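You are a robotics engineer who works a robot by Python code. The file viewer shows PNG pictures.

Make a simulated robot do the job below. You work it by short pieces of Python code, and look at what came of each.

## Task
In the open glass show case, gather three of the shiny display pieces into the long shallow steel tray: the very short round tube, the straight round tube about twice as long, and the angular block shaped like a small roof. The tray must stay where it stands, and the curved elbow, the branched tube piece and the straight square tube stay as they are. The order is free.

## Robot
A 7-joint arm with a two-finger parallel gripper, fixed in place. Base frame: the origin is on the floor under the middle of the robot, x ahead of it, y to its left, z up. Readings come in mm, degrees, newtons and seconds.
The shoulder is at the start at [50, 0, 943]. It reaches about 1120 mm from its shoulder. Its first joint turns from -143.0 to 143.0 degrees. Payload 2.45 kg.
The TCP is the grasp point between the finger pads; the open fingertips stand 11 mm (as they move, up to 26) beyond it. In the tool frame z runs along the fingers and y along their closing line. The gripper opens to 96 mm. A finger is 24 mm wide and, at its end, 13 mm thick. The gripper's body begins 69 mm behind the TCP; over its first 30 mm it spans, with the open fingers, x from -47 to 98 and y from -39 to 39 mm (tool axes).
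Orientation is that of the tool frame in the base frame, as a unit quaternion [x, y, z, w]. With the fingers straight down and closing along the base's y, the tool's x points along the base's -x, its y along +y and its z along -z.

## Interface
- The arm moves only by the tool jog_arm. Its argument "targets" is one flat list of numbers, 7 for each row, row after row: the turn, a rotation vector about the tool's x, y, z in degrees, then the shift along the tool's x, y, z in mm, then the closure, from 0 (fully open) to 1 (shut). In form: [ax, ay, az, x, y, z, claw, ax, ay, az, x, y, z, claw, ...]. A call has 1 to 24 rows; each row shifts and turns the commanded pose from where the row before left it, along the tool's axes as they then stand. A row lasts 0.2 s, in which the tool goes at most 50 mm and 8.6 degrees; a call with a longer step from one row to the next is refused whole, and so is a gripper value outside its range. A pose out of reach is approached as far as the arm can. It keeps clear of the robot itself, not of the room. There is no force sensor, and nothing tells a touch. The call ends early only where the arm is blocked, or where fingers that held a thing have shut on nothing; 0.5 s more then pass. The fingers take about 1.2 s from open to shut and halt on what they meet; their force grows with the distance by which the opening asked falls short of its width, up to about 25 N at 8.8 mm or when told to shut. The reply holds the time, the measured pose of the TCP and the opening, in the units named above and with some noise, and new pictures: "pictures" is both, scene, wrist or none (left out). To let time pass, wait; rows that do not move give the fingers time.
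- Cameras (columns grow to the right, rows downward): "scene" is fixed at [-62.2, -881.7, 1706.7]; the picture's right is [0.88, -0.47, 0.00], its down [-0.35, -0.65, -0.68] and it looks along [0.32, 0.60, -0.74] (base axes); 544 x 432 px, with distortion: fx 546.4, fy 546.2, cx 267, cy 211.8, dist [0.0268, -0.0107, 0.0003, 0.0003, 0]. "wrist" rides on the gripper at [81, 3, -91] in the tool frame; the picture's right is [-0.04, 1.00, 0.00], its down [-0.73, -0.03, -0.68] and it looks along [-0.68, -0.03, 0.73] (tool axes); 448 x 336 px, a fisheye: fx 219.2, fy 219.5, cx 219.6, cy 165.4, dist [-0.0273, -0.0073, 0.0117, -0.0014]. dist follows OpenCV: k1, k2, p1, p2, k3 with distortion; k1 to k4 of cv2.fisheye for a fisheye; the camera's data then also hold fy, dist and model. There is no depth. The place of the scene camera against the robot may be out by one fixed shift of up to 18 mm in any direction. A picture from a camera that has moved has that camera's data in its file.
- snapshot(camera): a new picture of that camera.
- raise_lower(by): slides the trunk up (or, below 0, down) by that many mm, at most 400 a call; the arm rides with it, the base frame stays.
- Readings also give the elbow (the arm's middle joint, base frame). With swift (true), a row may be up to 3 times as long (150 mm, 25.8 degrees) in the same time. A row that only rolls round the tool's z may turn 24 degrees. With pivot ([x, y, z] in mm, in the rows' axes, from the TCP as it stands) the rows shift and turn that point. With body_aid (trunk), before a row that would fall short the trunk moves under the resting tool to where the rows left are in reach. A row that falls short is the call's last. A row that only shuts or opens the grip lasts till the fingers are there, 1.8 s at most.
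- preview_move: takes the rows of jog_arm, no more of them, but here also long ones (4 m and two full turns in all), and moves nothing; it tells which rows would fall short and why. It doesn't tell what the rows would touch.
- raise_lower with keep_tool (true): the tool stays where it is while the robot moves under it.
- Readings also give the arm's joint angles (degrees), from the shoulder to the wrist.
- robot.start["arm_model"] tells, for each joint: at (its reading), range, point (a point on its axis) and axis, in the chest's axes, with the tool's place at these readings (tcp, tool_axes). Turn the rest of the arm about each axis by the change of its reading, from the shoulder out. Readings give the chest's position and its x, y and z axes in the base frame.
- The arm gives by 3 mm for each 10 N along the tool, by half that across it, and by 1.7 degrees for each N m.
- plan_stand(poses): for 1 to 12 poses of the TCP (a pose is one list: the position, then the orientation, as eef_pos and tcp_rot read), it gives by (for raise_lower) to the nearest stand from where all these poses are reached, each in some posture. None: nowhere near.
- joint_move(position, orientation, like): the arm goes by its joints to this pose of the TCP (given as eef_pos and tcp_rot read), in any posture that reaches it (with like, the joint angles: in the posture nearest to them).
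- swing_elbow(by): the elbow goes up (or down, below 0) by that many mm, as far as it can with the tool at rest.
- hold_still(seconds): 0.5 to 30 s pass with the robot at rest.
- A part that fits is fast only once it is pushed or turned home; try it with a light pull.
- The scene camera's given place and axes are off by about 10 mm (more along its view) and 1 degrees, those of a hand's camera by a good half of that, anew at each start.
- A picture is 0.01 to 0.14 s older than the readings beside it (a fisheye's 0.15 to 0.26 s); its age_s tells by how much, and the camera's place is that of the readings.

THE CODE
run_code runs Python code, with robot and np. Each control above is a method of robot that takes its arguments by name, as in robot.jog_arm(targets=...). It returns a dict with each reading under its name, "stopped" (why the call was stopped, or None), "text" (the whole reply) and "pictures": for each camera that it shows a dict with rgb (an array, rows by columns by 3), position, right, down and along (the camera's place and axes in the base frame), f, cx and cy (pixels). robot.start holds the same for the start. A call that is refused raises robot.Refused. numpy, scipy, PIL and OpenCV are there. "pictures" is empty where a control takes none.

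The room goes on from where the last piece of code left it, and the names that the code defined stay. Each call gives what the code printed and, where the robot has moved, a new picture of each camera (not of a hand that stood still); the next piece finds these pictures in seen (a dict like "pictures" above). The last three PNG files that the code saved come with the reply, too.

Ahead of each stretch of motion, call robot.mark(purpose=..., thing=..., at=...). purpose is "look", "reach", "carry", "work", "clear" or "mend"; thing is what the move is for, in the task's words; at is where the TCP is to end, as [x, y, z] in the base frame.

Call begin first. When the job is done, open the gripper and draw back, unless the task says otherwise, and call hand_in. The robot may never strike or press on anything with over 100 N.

Request:
begin()

```text
The code runs in /workdir/runs/start0.
clock: 0.0
eef_pos: [-112.5, -388.2, 1304.0]
tcp_rot: [0.0, 1.0, 0.0, 0.0]
width: 95.8
joint angles: [107.5, 4.3, 2.5, 13.0, -5.3, 38.4, -110.8]
elbow: [-30.0, -171.6, 1527.8]
trunk travel left (down, up): [-603.0, 37.0]
chest position: [0.1, 0.9, 1027.8]
chest axes: [[1.0, 0.0, 0.0001], [0.0, 1.0, 0.0], [-0.0001, 0.0, 1.0]]
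at 0 s; pictures: scene, wrist
```

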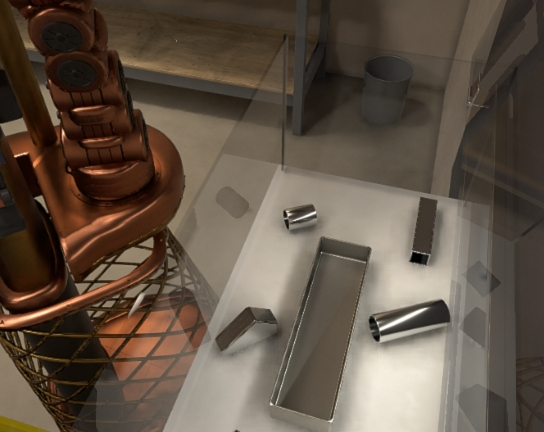

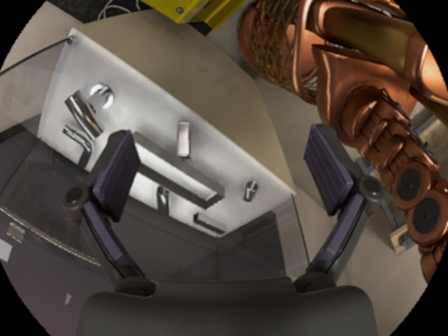

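```python
from PIL import Image
import cv2
s=robot.start
print({k:v for k,v in s.items() if k not in('pictures',)})
for n,p in s['pictures'].items():
    print(n,{k:v for k,v in p.items() if k!='rgb'})
    im=Image.fromarray(p['rgb']); im.resize((im.width*3,im.height*3),Image.LANCZOS).save(f'{n}0.png')
```

```text
{'stopped': None, 'text': 'clock: 0.0\neef_pos: [-112.5, -388.2, 1304.0]\ntcp_rot: [0.0, 1.0, 0.0, 0.0]\nwidth: 95.8\njoint angles: [107.5, 4.3, 2.5, 13.0, -5.3, 38.4, -110.8]\nelbow: [-30.0, -171.6, 1527.8]\ntrunk travel left (down, up): [-603.0, 37.0]\nchest position: [0.1, 0.9, 1027.8]\nchest axes: [[1.0, 0.0, 0.0001], [0.0, 1.0, 0.0], [-0.0001, 0.0, 1.0]]', 'clock': 0.0, 'eef_pos': [-112.5, -388.2, 1304.0], 'tcp_rot': [0.0, 1.0, 0.0, 0.0], 'width': 95.8, 'joint angles': [107.5, 4.3, 2.5, 13.0, -5.3, 38.4, -110.8], 'elbow': [-30.0, -171.6, 1527.8], 'trunk travel left (down, up)': [-603.0, 37.0], 'chest position': [0.1, 0.9, 1027.8], 'chest axes': [[1.0, 0.0, 0.0001], [0.0, 1.0, 0.0], [-0.0001, 0.0, 1.0]], 'arm_model': {'at': [107.48, 4.25, 2.47, 12.97, -5.32, 38.41, -110.8], 'range': [[-141.0, 141.0], [-24.0, 37.0], [-36.0, 36.0], [-17.0, 37.0], [-164.0, 164.0], [-39.0, 39.0], [-172.0, 172.0]], 'point': [[50.1, 0.0, -84.9], [45.4, -14.7, 138.5], [33.3, -43.2, 274.4], [-30.8, -173.7, 501.8], [-53.2, -232.6, 531.5], [-112.7, -388.7, 487.3], [-112.7, -388.7, 427.3]], 'axis': [[-0.0001, 0.0, -1.0], [2.8614, -0.9013, -0.0002], [-0.5861, -1.8605, -0.4418], [3.7781, -1.27, 0.3362], [-0.3221, -0.8455, 0.4259], [2.8035, -1.0679, 0.0004], [0.0002, 0.0002, -1.0]], 'slides': [False, False, False, False, False, False, False], 'tcp': [-112.7, -388.7, 275.7], 'tool_axes': [[-1.0, 0.0009, -0.0002], [0.0009, 1.0, 0.0002], [0.0002, 0.0002, -1.0]]}}
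scene {'position': array([ -62.2, -881.7, 1706.7]), 'right': array([ 0.8813, -0.4726,  0.    ]), 'down': array([-0.3478, -0.6487, -0.6769]), 'along': array([ 0.3199,  0.5966, -0.736 ]), 'f': 546.4, 'cx': 267.0, 'cy': 211.8, 'fy': 546.2, 'dist': array([ 0.0268, -0.0107,  0.0003,  0.0003,  0.    ]), 'model': 'radial', 'age_s': 0.114}
wrist {'position': array([-193.8, -386. , 1396. ]), 'right': array([3.960e-02, 9.993e-01, 3.000e-04]), 'down': array([ 0.7337, -0.0293,  0.6788]), 'along': array([ 0.6783, -0.0267, -0.7343]), 'f': 219.2, 'cx': 219.6, 'cy': 165.4, 'fy': 219.5, 'dist': array([-0.0273, -0.0073,  0.0117, -0.0014]), 'model': 'fisheye', 'age_s': 0.239}
at 0 s; pictures: scene0.png, wrist0.png
```

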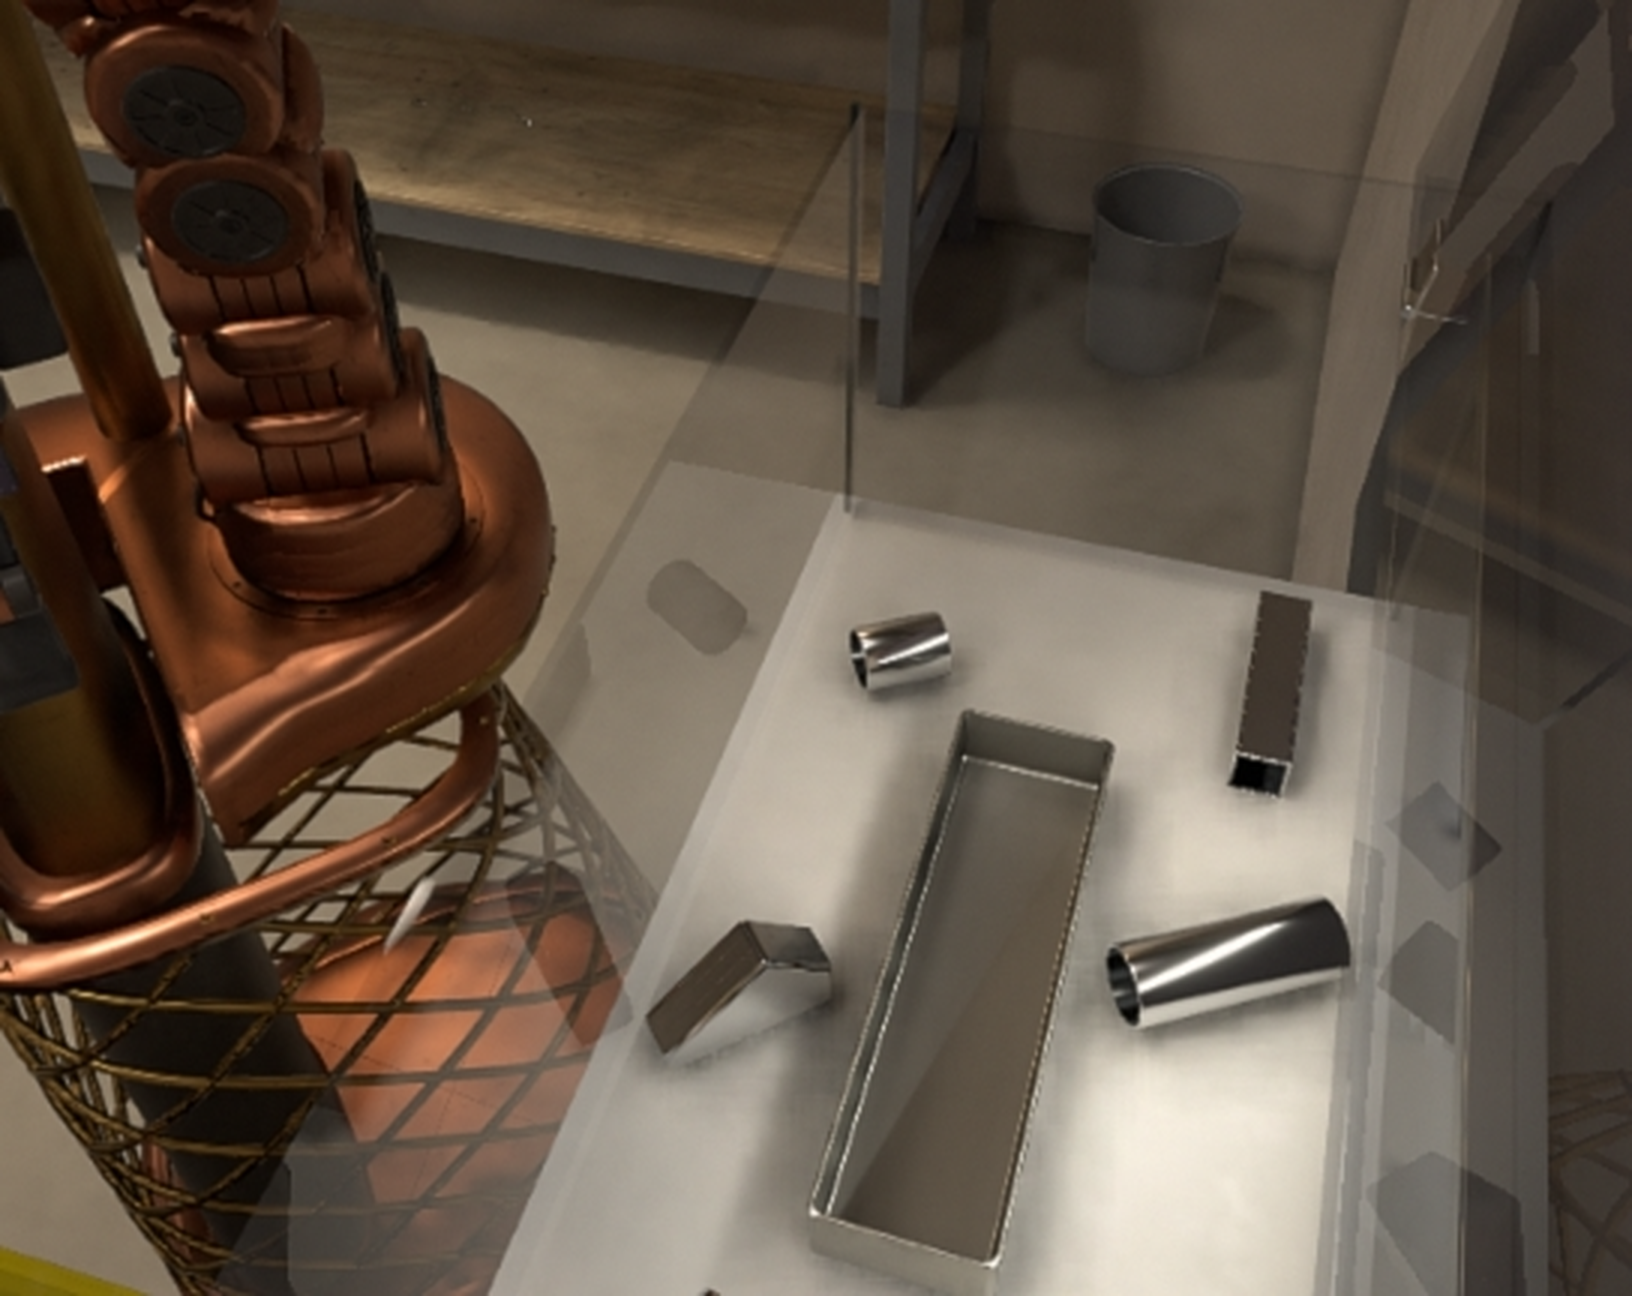

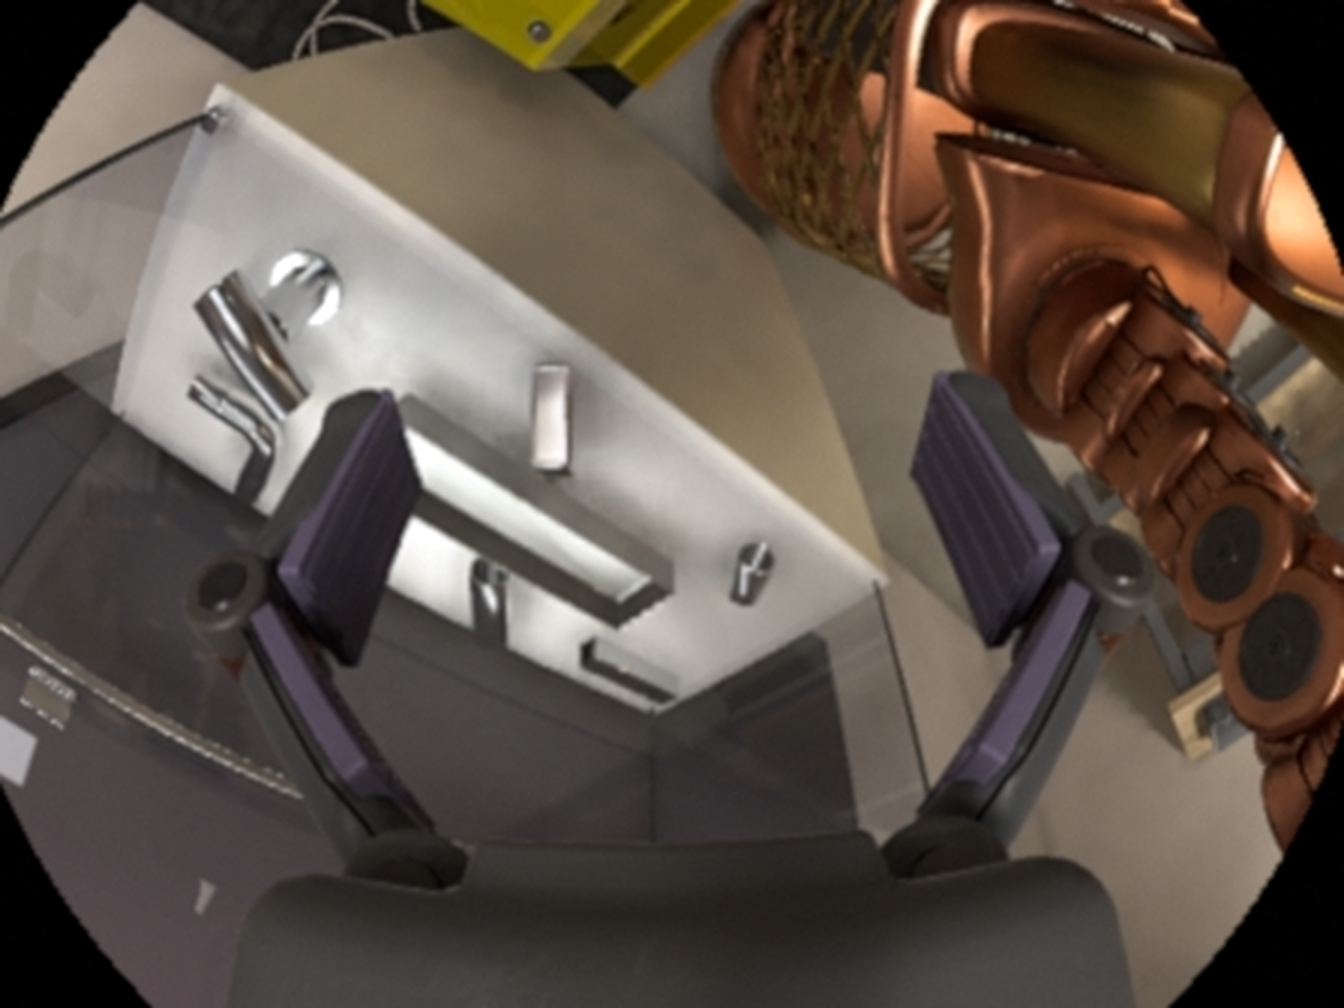

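```python
from scipy.spatial.transform import Rotation as R
np.set_printoptions(precision=1,suppress=True)
def KK(p): return np.array([[p['f'],0,p['cx']],[0,p['fy'],p['cy']],[0,0,1.]])
def RR(p): return np.array([p['right'],p['down'],p['along']],float).T
def ray(p,uv,s=1):
    uv=(np.array(uv,float)+.5)/s-.5
    a=uv.reshape(1,1,2)
    if p['model']=='fisheye': n=cv2.fisheye.undistortPoints(a,KK(p),np.array(p['dist'],float)).ravel()
    else: n=cv2.undistortPoints(a,KK(p),np.array(p['dist'],float)).ravel()
    d=RR(p)@np.array([n[0],n[1],1.]); return np.array(p['position'],float),d/np.linalg.norm(d)
def proj(p,X,s=1):
    X=np.atleast_2d(np.array(X,float)); c=(X-p['position'])@RR(p)
    if p['model']=='fisheye':
        r=np.hypot(c[:,0],c[:,1]); th=np.arctan2(r,c[:,2]); k=p['dist']
        td=th*(1+k[0]*th**2+k[1]*th**4+k[2]*th**6+k[3]*th**8)
        uv=np.c_[p['f']*td*c[:,0]/r+p['cx'],p['fy']*td*c[:,1]/r+p['cy']]
    else: uv=cv2.projectPoints(c,np.zeros(3),np.zeros(3),KK(p),np.array(p['dist'],float))[0].reshape(-1,2)
    return (uv+.5)*s-.5
def tri(rs):
    A=np.zeros((3,3));b=np.zeros(3)
    for o,d in rs:
        M=np.eye(3)-np.outer(d,d);A+=M;b+=M@o
    X=np.linalg.solve(A,b)
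    return X,[round(float(np.linalg.norm(np.cross(X-o,d))),1) for o,d in rs]
def onz(r,z):
    o,d=r; return o+d*(z-o[2])/d[2]
S0=s['pictures']['scene'];W0=s['pictures']['wrist']
for n,a,b in [('post',(849,513),(878,585)),('short',(900,650),(752,573)),('roof',(745,985),(551,420)),('trayFL',(966,711),(669,590)),('trayFR',(1113,743),(618,627)),('trayNL',(812,1213),(403,425)),('sq near',(1257,775),(590,655)),('long near',(1123,985),(488,573)),('backcorner',(1393,618),(655,712))]:
    print(n,*tri([ray(S0,a,3),ray(W0,b,3)]))
def crop(p,box,k,name):
    im=Image.fromarray(p['rgb']).crop(box); im=im.resize((im.width*k,im.height*k),Image.BICUBIC); im.save(name); return im
def avg(cam,n=8):
    ps=[robot.snapshot(camera=cam)['pictures'][cam] for i in range(n)]
    q=dict(ps[-1]); q['rgb']=np.mean([p['rgb'].astype(float) for p in ps],0).round().astype(np.uint8)
    for k in('position','right','down','along'): q[k]=np.mean([p[k] for p in ps],0)
    return q
crop(W0,(120,100,320,260),7,'a.png')
```

```text
post [ 356.1 -170.   945.8] [7.8, 7.8]
short [ 310.8 -314.2  963.1] [2.9, 2.9]
roof [ 115.9 -485.1  968.5] [3.0, 3.0]
trayFL [ 303.8 -396.6  990.8] [0.2, 0.2]
trayFR [ 366.4 -452.5  987.8] [0.7, 0.7]
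trayNL [  92.  -608.1  986.1] [4.2, 4.2]
sq near [ 439.4 -495.2  970.1] [5.3, 5.3]
long near [ 285.3 -577.2  979.1] [1.6, 1.6]
backcorner [ 604.4 -427.9  956.1] [6.4, 6.4]
at 0 s; pictures: a.png
```

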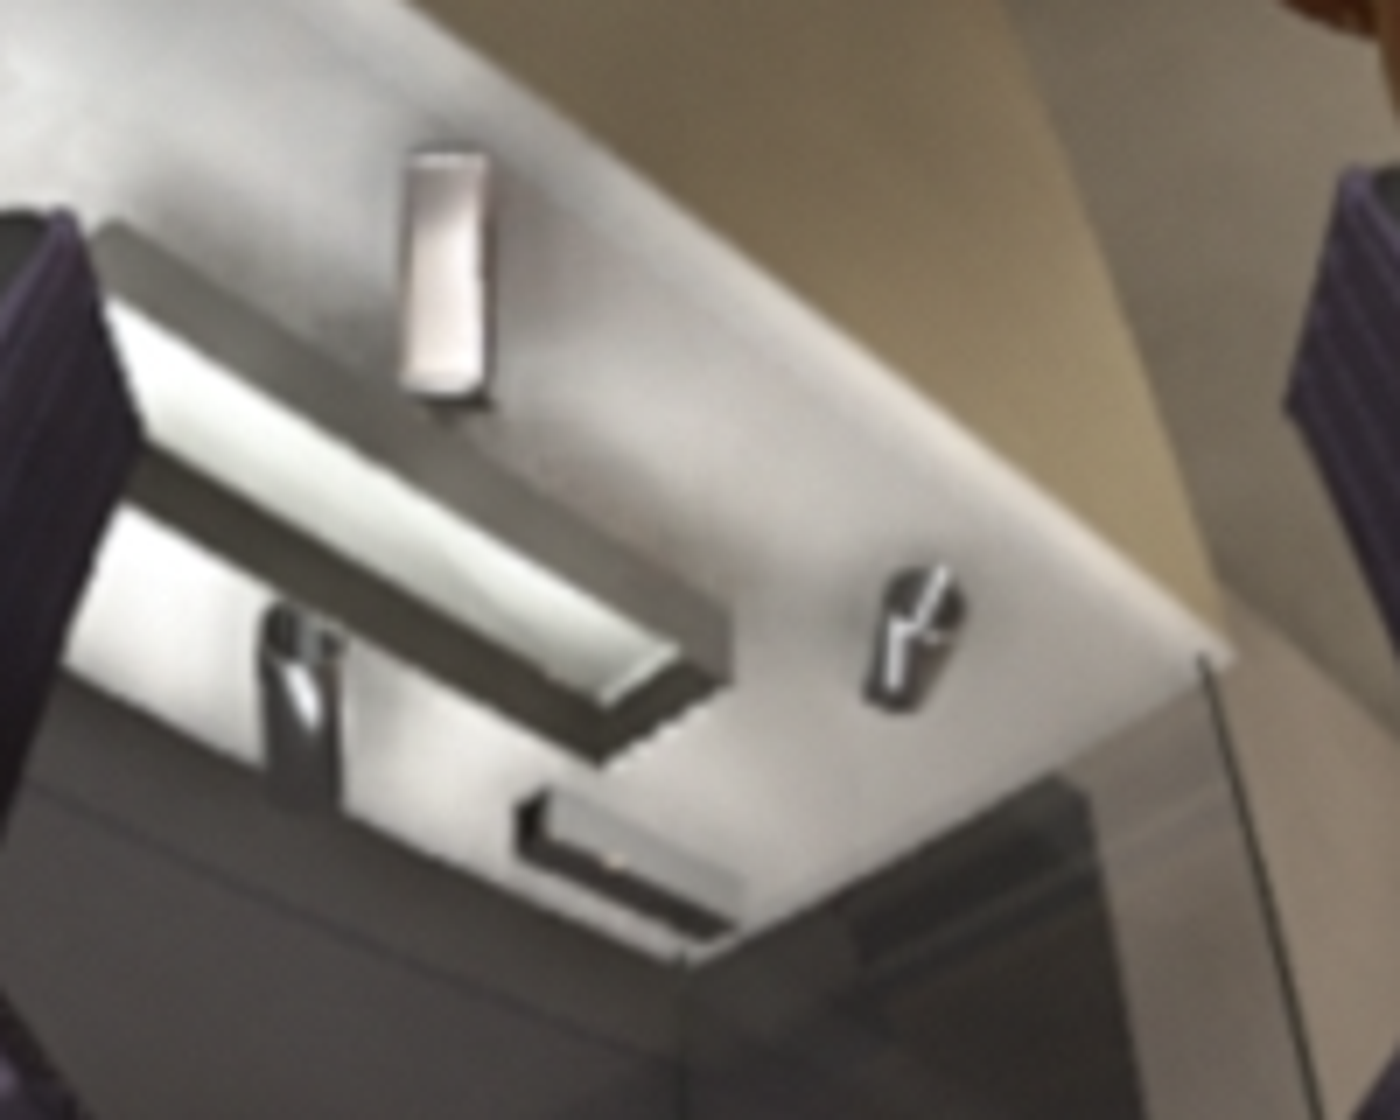

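```python
S1=avg('scene',10);W1=avg('wrist',10)
ZF=950
P0=onz(ray(S0,(849,513),3),ZF);print('post',P0)
def onvert(r,P):
    o,d=r;t=((P[:2]-o[:2])@d[:2])/(d[:2]@d[:2]);return o+t*d
Pt=onvert(ray(S0,(857,103),3),P0);print('top',Pt)
for uv in[(857,103),(520,710),(230,1240),(1400,185),(1408,312),(1490,255),(1465,1290)]: print(uv,onz(ray(S0,uv,3),Pt[2]))
for uv in[(840,497),(495,1290),(1378,600),(1393,618),(1315,1290)]: print(uv,onz(ray(S0,uv,3),ZF))
for uv in[(218,85),(212,118),(122,412),(655,712),(878,585),(886,581),(303,290),(250,340),(240,430)]: print('w',uv,onz(ray(W0,uv,3),ZF))
def ortho(p,z,x0,x1,y0,y1,k=1.5):
    xs=np.arange(x0,x1,1/k);ys=np.arange(y1,y0,-1/k)
    X,Y=np.meshgrid(xs,ys);uv=proj(p,np.c_[X.ravel(),Y.ravel(),np.full(X.size,z)]).astype(np.float32)
    im=cv2.remap(p['rgb'],uv[:,0].reshape(X.shape),uv[:,1].reshape(X.shape),cv2.INTER_CUBIC)
    return im
def grid(im,x0,x1,y0,y1,k,st=100):
    im=im.copy()
    for x in range(int(np.ceil(x0/st))*st,x1,st):
        for y in range(int(np.ceil(y0/st))*st,y1,st):
            c=(int((x-x0)*k),int((y1-y)*k));cv2.drawMarker(im,c,(255,0,0),0,7,1);cv2.putText(im,f'{x},{y}',(c[0]+2,c[1]-3),0,.35,(0,255,255),1)
    return im
b=(-300,700,-1100,-100)
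Image.fromarray(grid(ortho(S1,ZF,*b,1.2),*b,1.2)).save('a.png');Image.fromarray(grid(ortho(W1,ZF,*b,1.2),*b,1.2)).save('b.png')
g=(255*(S1['rgb']/255.)**.6).astype(np.uint8);Image.fromarray(g).resize((1632,1296),Image.BICUBIC).save('c.png')
```

```text
post [ 348.  -183.7  950. ]
top [ 346.2 -182.6 1250.7]
(857, 103) [ 346.2 -182.6 1250.7]
(520, 710) [  28.7 -495.7 1250.7]
(230, 1240) [-114.6 -639.3 1250.7]
(1400, 185) [ 546.7 -382.3 1250.7]
(1408, 312) [ 477.2 -465.1 1250.7]
(1490, 255) [ 542.4 -449.1 1250.7]
(1465, 1290) [ 181.2 -813.4 1250.7]
(840, 497) [ 350.4 -166.9  950. ]
(495, 1290) [ -49.  -559.9  950. ]
(1378, 600) [ 605.5 -414.1  950. ]
(1393, 618) [ 603.1 -430.7  950. ]
(1315, 1290) [ 281.5 -736.5  950. ]
w (218, 85) [-208.6 -711.9  950. ]
w (212, 118) [-184.2 -724.6  950. ]
w (122, 412) [  70.1 -977.3  950. ]
w (655, 712) [ 626.6 -425.1  950. ]
w (878, 585) [ 360.7 -164.8  950. ]
w (886, 581) [ 354.5 -156.6  950. ]
w (303, 290) [ -20.8 -681.2  950. ]
w (250, 340) [  16.4 -754.   950. ]
w (240, 430) [ 111.7 -812.1  950. ]
at 0 s; pictures: a.png, b.png, c.png
```

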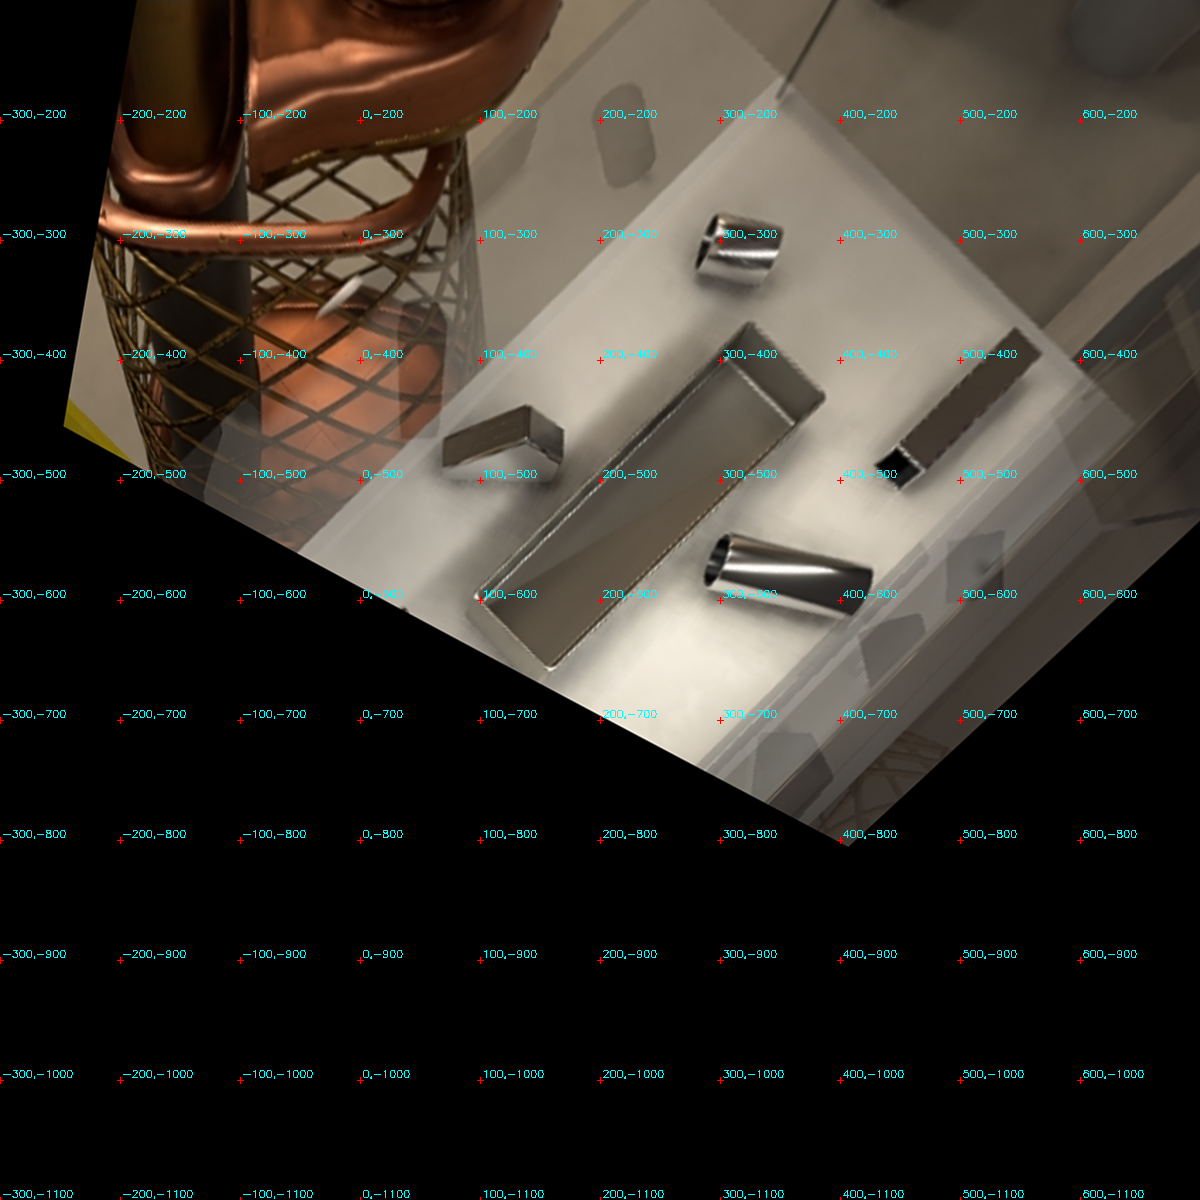

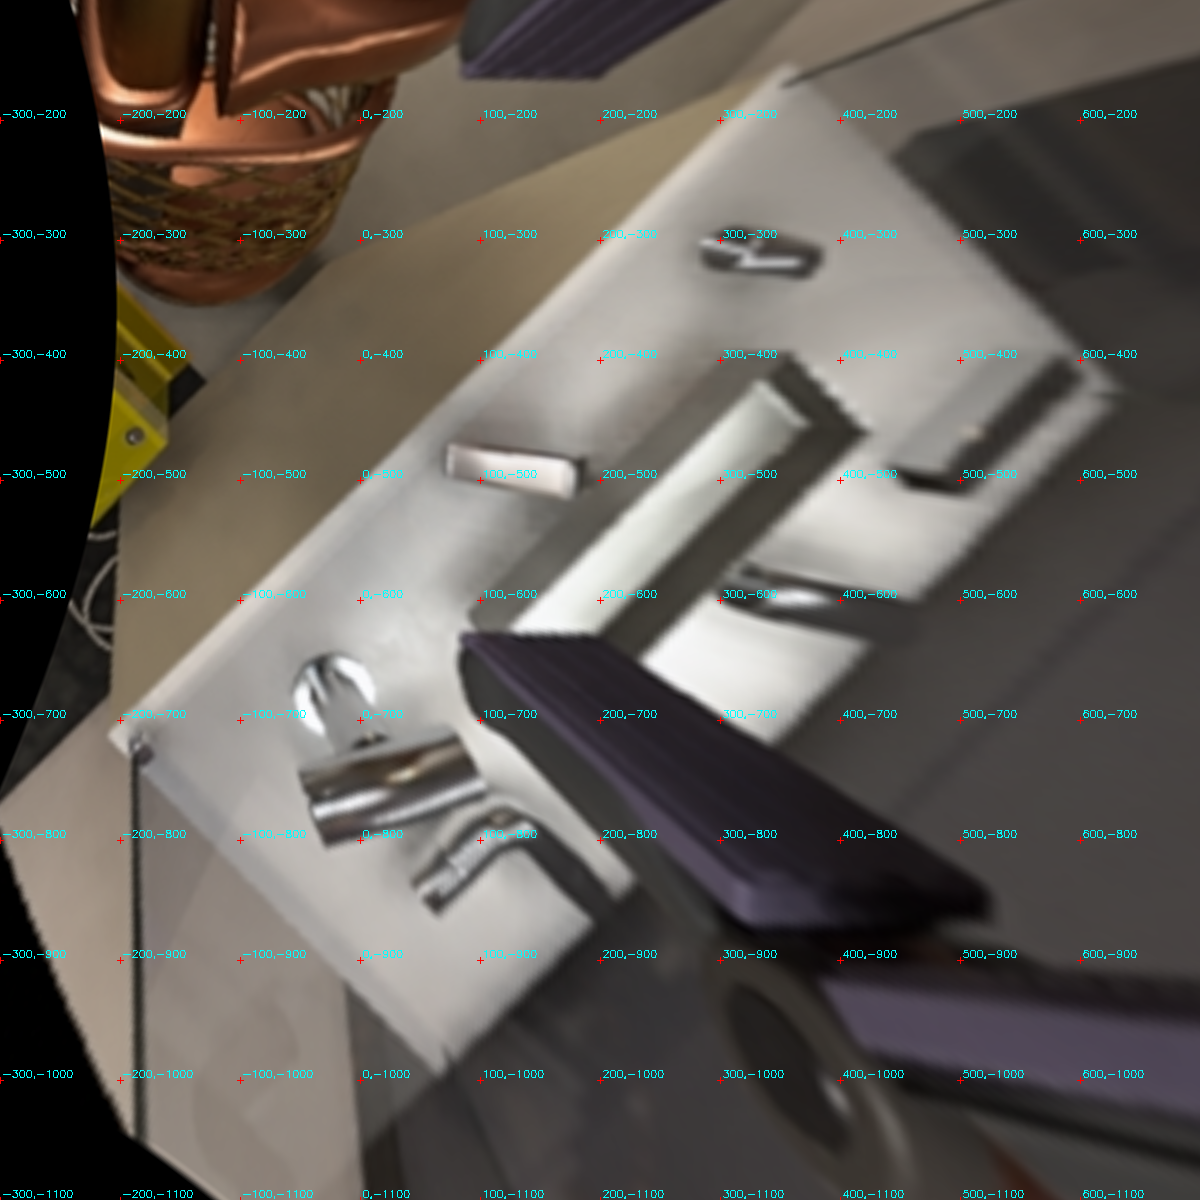

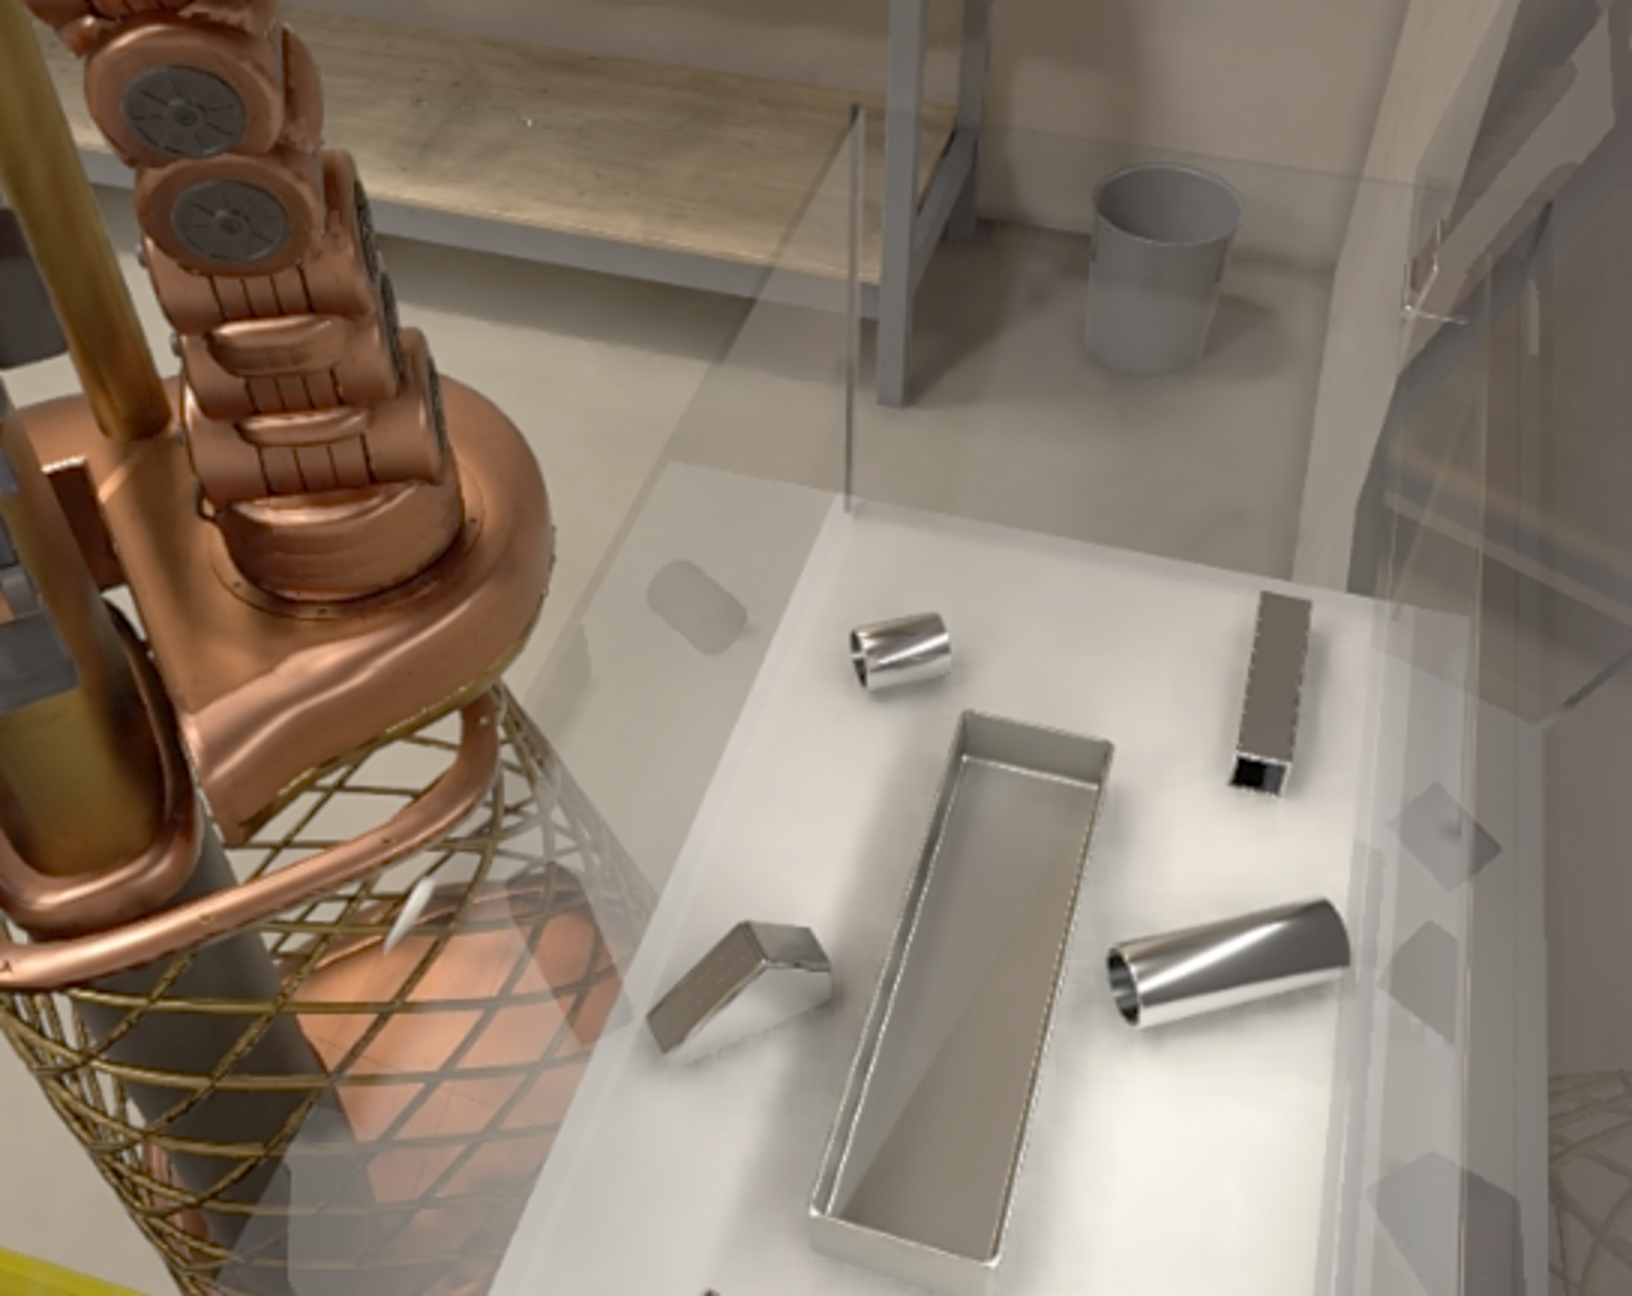

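```python
def uv_(P): P=np.array(P,float); return np.array([(P[0]+P[1])/2**.5,(P[0]-P[1])/2**.5,P[2]])
def xy_(u,v,z): return np.array([(u+v)/2**.5,(u-v)/2**.5,z])
def enh(p,box,k,name,clip=4):
    a=p['rgb'][box[1]:box[3],box[0]:box[2]]
    a=cv2.resize(a,None,fx=k,fy=k,interpolation=cv2.INTER_CUBIC)
    l=cv2.cvtColor(a,cv2.COLOR_RGB2LAB);l[...,0]=cv2.createCLAHE(clip,(4,4)).apply(l[...,0]);a=cv2.cvtColor(l,cv2.COLOR_LAB2RGB)
    if name: Image.fromarray(a).save(name)
    return a
def line3(im,p,A,B,k,col,box=(0,0)):
    pts=proj(p,np.linspace(A,B,30),k)-np.array(box[:2])*k
    cv2.polylines(im,[np.round(pts).astype(np.int32)],False,col,1,cv2.LINE_AA)
def boxdraw(im,p,u0,u1,v0,v1,z0,z1,k,col,box=(0,0)):
    c=[(u0,v0),(u1,v0),(u1,v1),(u0,v1)]
    for i in range(4):
        a,b=c[i],c[(i+1)%4]
        for z in(z0,z1): line3(im,p,xy_(*a,z),xy_(*b,z),k,col,box)
        line3(im,p,xy_(*a,z0),xy_(*a,z1),k,col,box)
enh(S1,(400,0,544,220),6,'a.png')
im=enh(W1,(0,0,448,336),3,None);boxdraw(im,W1,-642,125,378,735,950,1250,3,(0,255,0));Image.fromarray(im).save('b.png')
im=enh(S1,(0,0,544,432),3,None);boxdraw(im,S1,-642,120,376,731,950,1250,3,(0,255,0));Image.fromarray(im).save('c.png')
r=robot.preview_move(targets=[0,0,12,-400,-170,0,0.3, 0,0,0,0,0,300,0.3]);print(r)
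```

```text
{'stopped': None, 'text': 'would fall short: row 1, 2 (row 1: joint 6 at its end (1 is at the shoulder); short by 267.0 mm and 8.0 degrees; another posture of the arm reaches the last pose; with body_aid the robot looks for a place from which the rows are in reach)', 'would fall short': 'row 1, 2 (row 1: joint 6 at its end (1 is at the shoulder); short by 267.0 mm and 8.0 degrees; another posture of the arm reaches the last pose; with body_aid the robot looks for a place from which the rows are in reach)', 'pictures': {}}
at 0 s; pictures: scene, wrist, a.png, b.png, c.png
```

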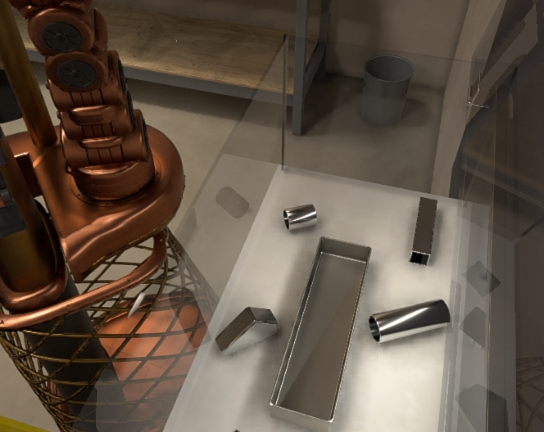

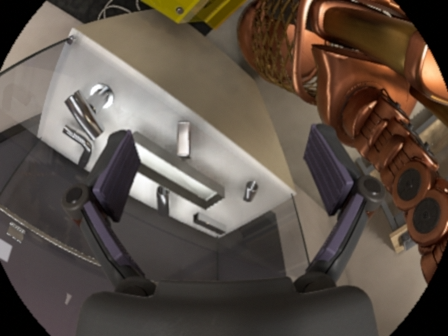

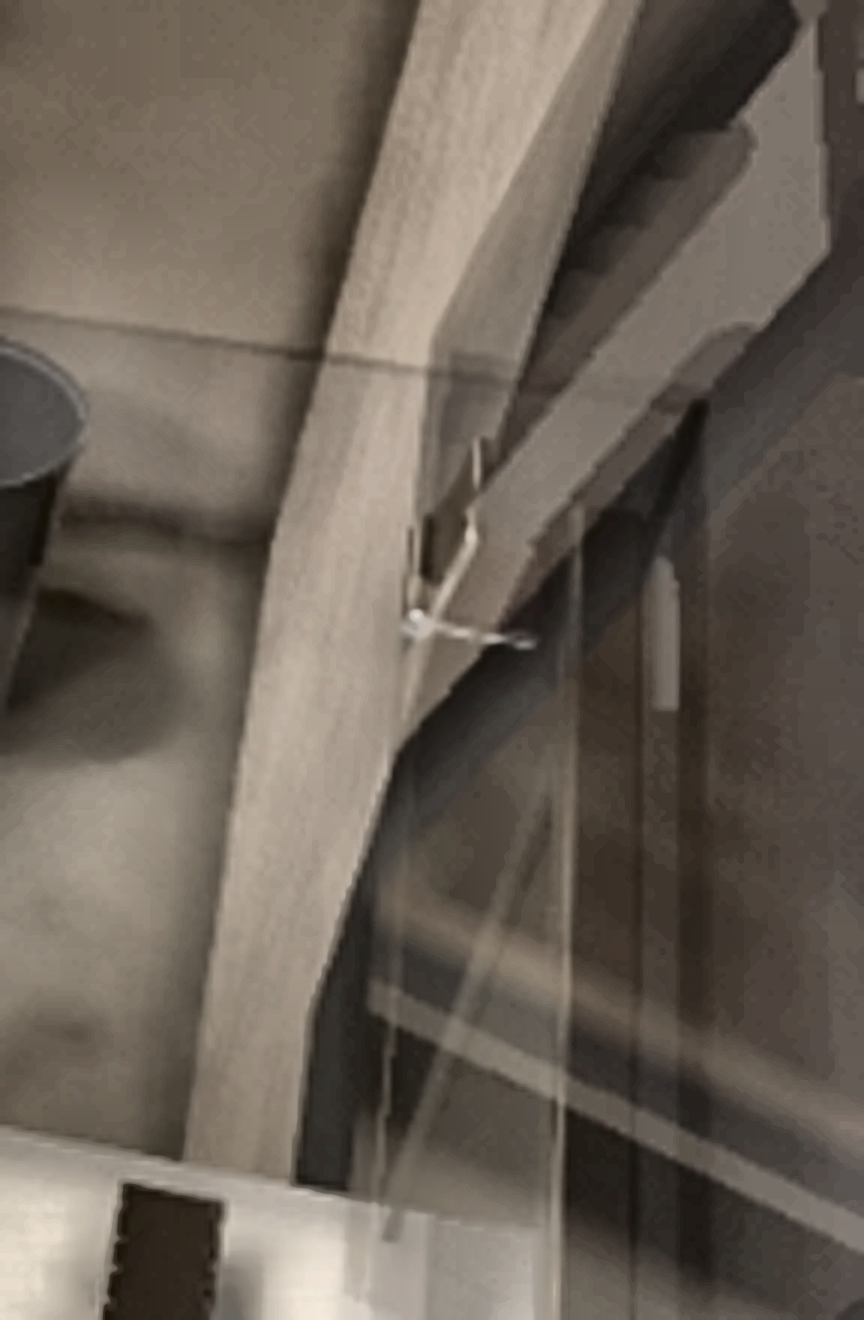

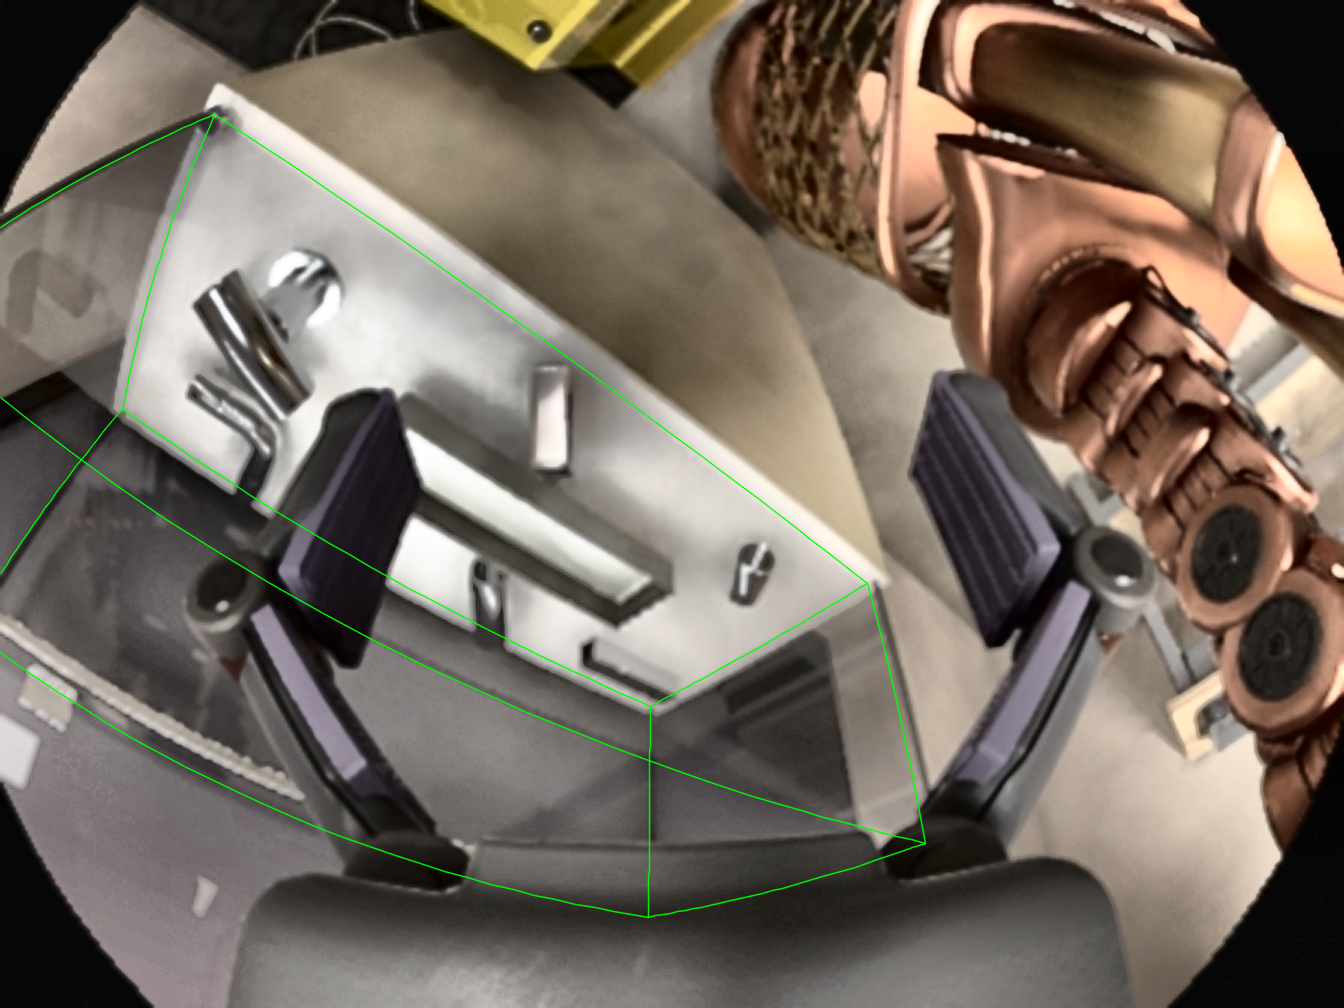

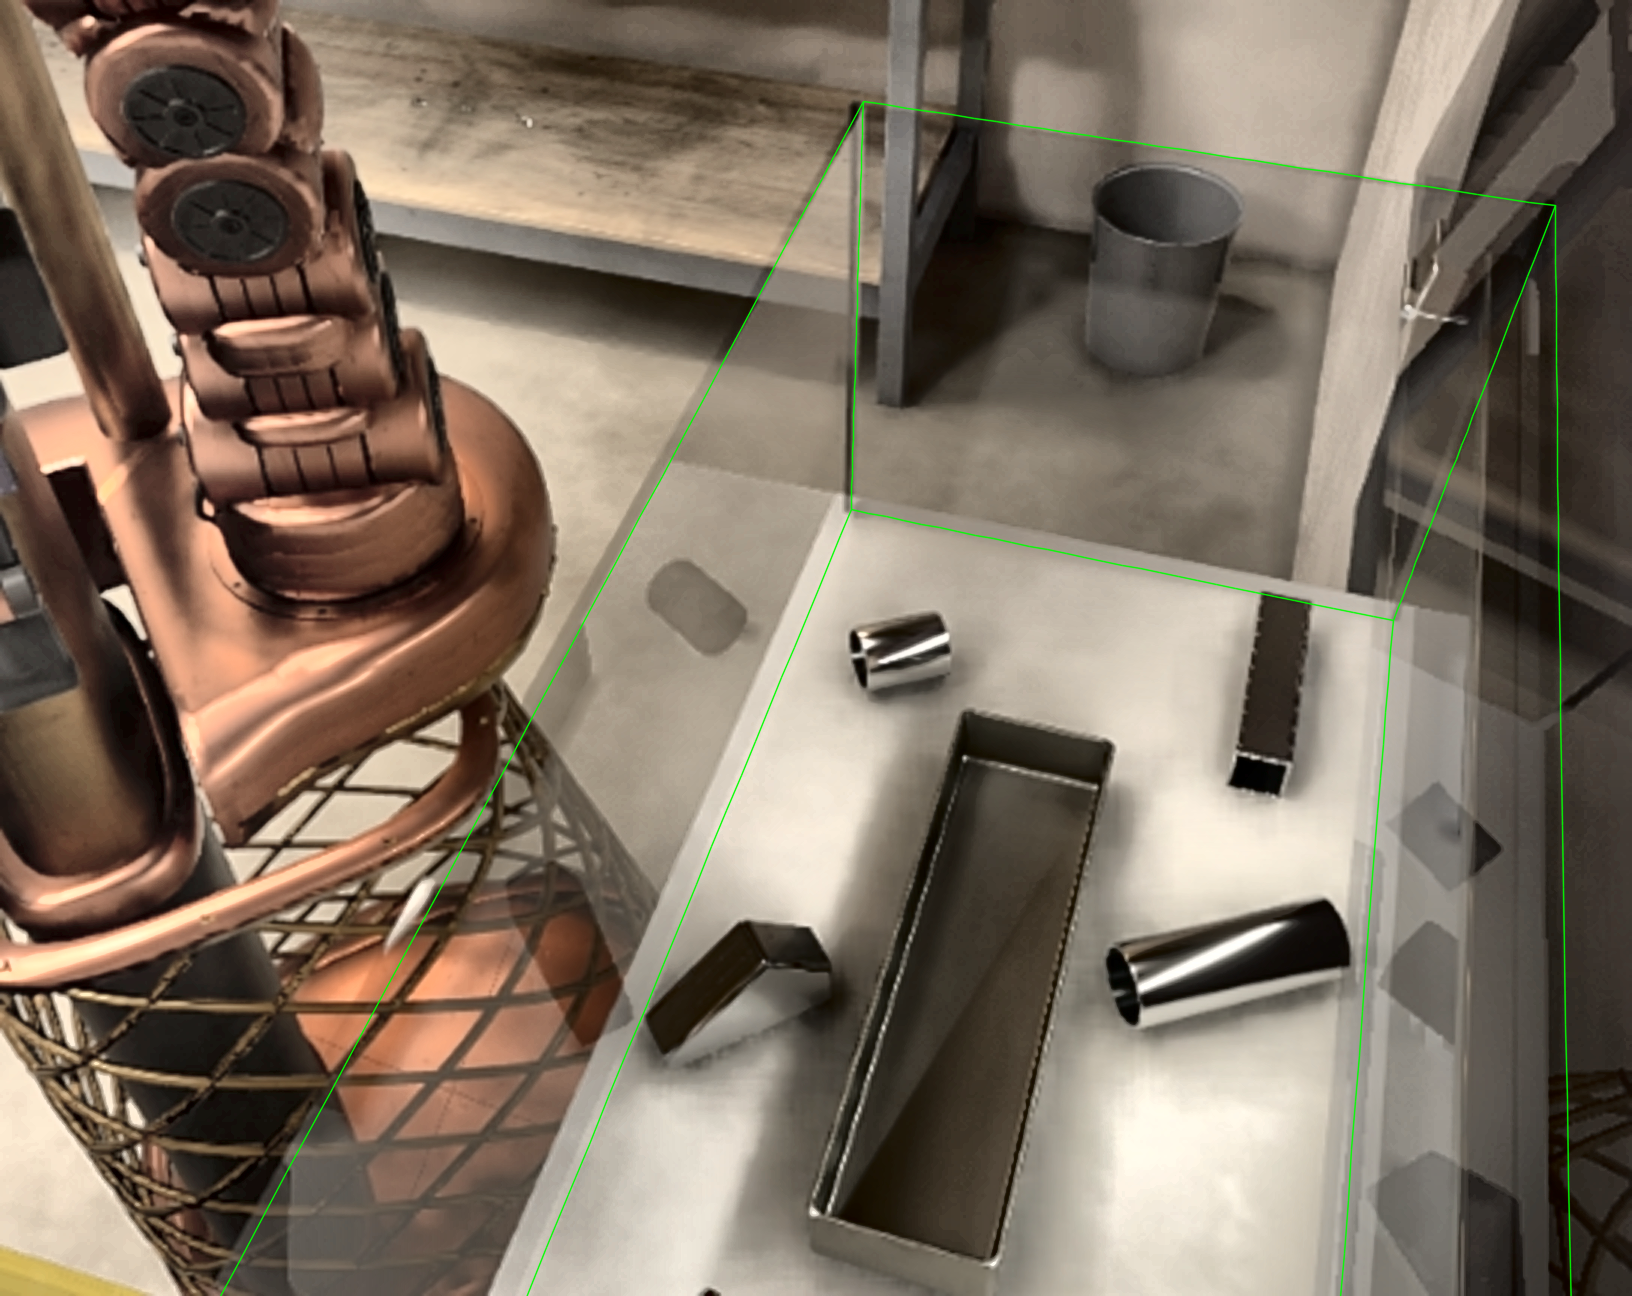

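```python
def onu(r,u):
    o,d=r;O=uv_(o);D=uv_(d);return O+D*(u-O[0])/D[0]
for uv in[(1415,170),(1505,0),(1550,203),(857,103)]: print(uv,onu(ray(S0,uv,3),116))
for uv in[(1408,312),(1465,320),(1393,520),(1388,650)]: print(uv,uv_(onz(ray(S0,uv,3),1255)))
def Rz(a): return R.from_euler('z',a,degrees=True).as_matrix()
def Ry(a): return R.from_euler('y',a,degrees=True).as_matrix()
def Rx(a): return R.from_euler('x',a,degrees=True).as_matrix()
def _r(ax,a):
    c,s_=np.cos(np.radians(a)),np.sin(np.radians(a))
    return np.array([[1,0,0],[0,c,-s_],[0,s_,c]]) if ax==0 else np.array([[c,0,s_],[0,1,0],[-s_,0,c]]) if ax==1 else np.array([[c,-s_,0],[s_,c,0],[0,0,1]])
def fk(q,cz=1027.8,sg=(1,1,1),off=0):
    p=np.array([50.2,0.9,cz-84.9]);M=_r(2,-q[0]);pts=[p]
    def go(L):
        nonlocal p;p=p+M[:,2]*L;pts.append(p)
    go(85)
    for i in range(3): M=M@_r(1,q[1]);go(70)
    for i in range(2): M=M@_r(0,sg[0]*q[2]);go(70)
    for i in range(4): M=M@_r(1,q[3]);go(70)
    M=M@_r(2,sg[1]*q[4]);go(60)
    for i in range(3): M=M@_r(1,q[5]);go(70 if i<2 else 60)
    M=M@_r(2,sg[2]*q[6]+off);go(151.6)
    return np.array(pts),M
q0=s['arm_model']['at']
pts,M=fk(q0);print(pts-[0.1,.9,1027.8]);print(np.round(M,3).tolist())
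```

```text
(1415, 170) [ 116.   661.6 1260.2]
(1505, 0) [ 116.   676.9 1349.8]
(1550, 203) [ 116.   727.6 1253.3]
(857, 103) [ 116.   373.8 1250.5]
(1408, 312) [   2.2  665.5 1255. ]
(1465, 320) [   3.3  690.3 1255. ]
(1393, 520) [-141.1  666.9 1255. ]
(1388, 650) [-213.5  669.1 1255. ]
[[  50.1    0.   -84.9]
 [  50.1    0.     0.1]
 [  48.5   -4.9   69.9]
 [  45.4  -14.8  139.1]
 [  40.8  -29.6  207.4]
 [  33.3  -43.4  275.6]
 [  22.9  -56.2  343.6]
 [   8.2  -83.4  406.5]
 [ -10.1 -123.5  460.9]
 [ -31.1 -174.4  504.1]
 [ -53.6 -233.5  533.9]
 [ -72.9 -284.3  559.5]
 [ -97.2 -348.   543.5]
 [-112.6 -388.6  488.7]
 [-112.6 -388.6  428.7]
 [-112.6 -388.6  277.1]]
[[-1.0, 0.001, 0.0], [0.001, 1.0, -0.0], [-0.0, -0.0, -1.0]]
at 0 s; pictures: none, as the robot has not moved
```

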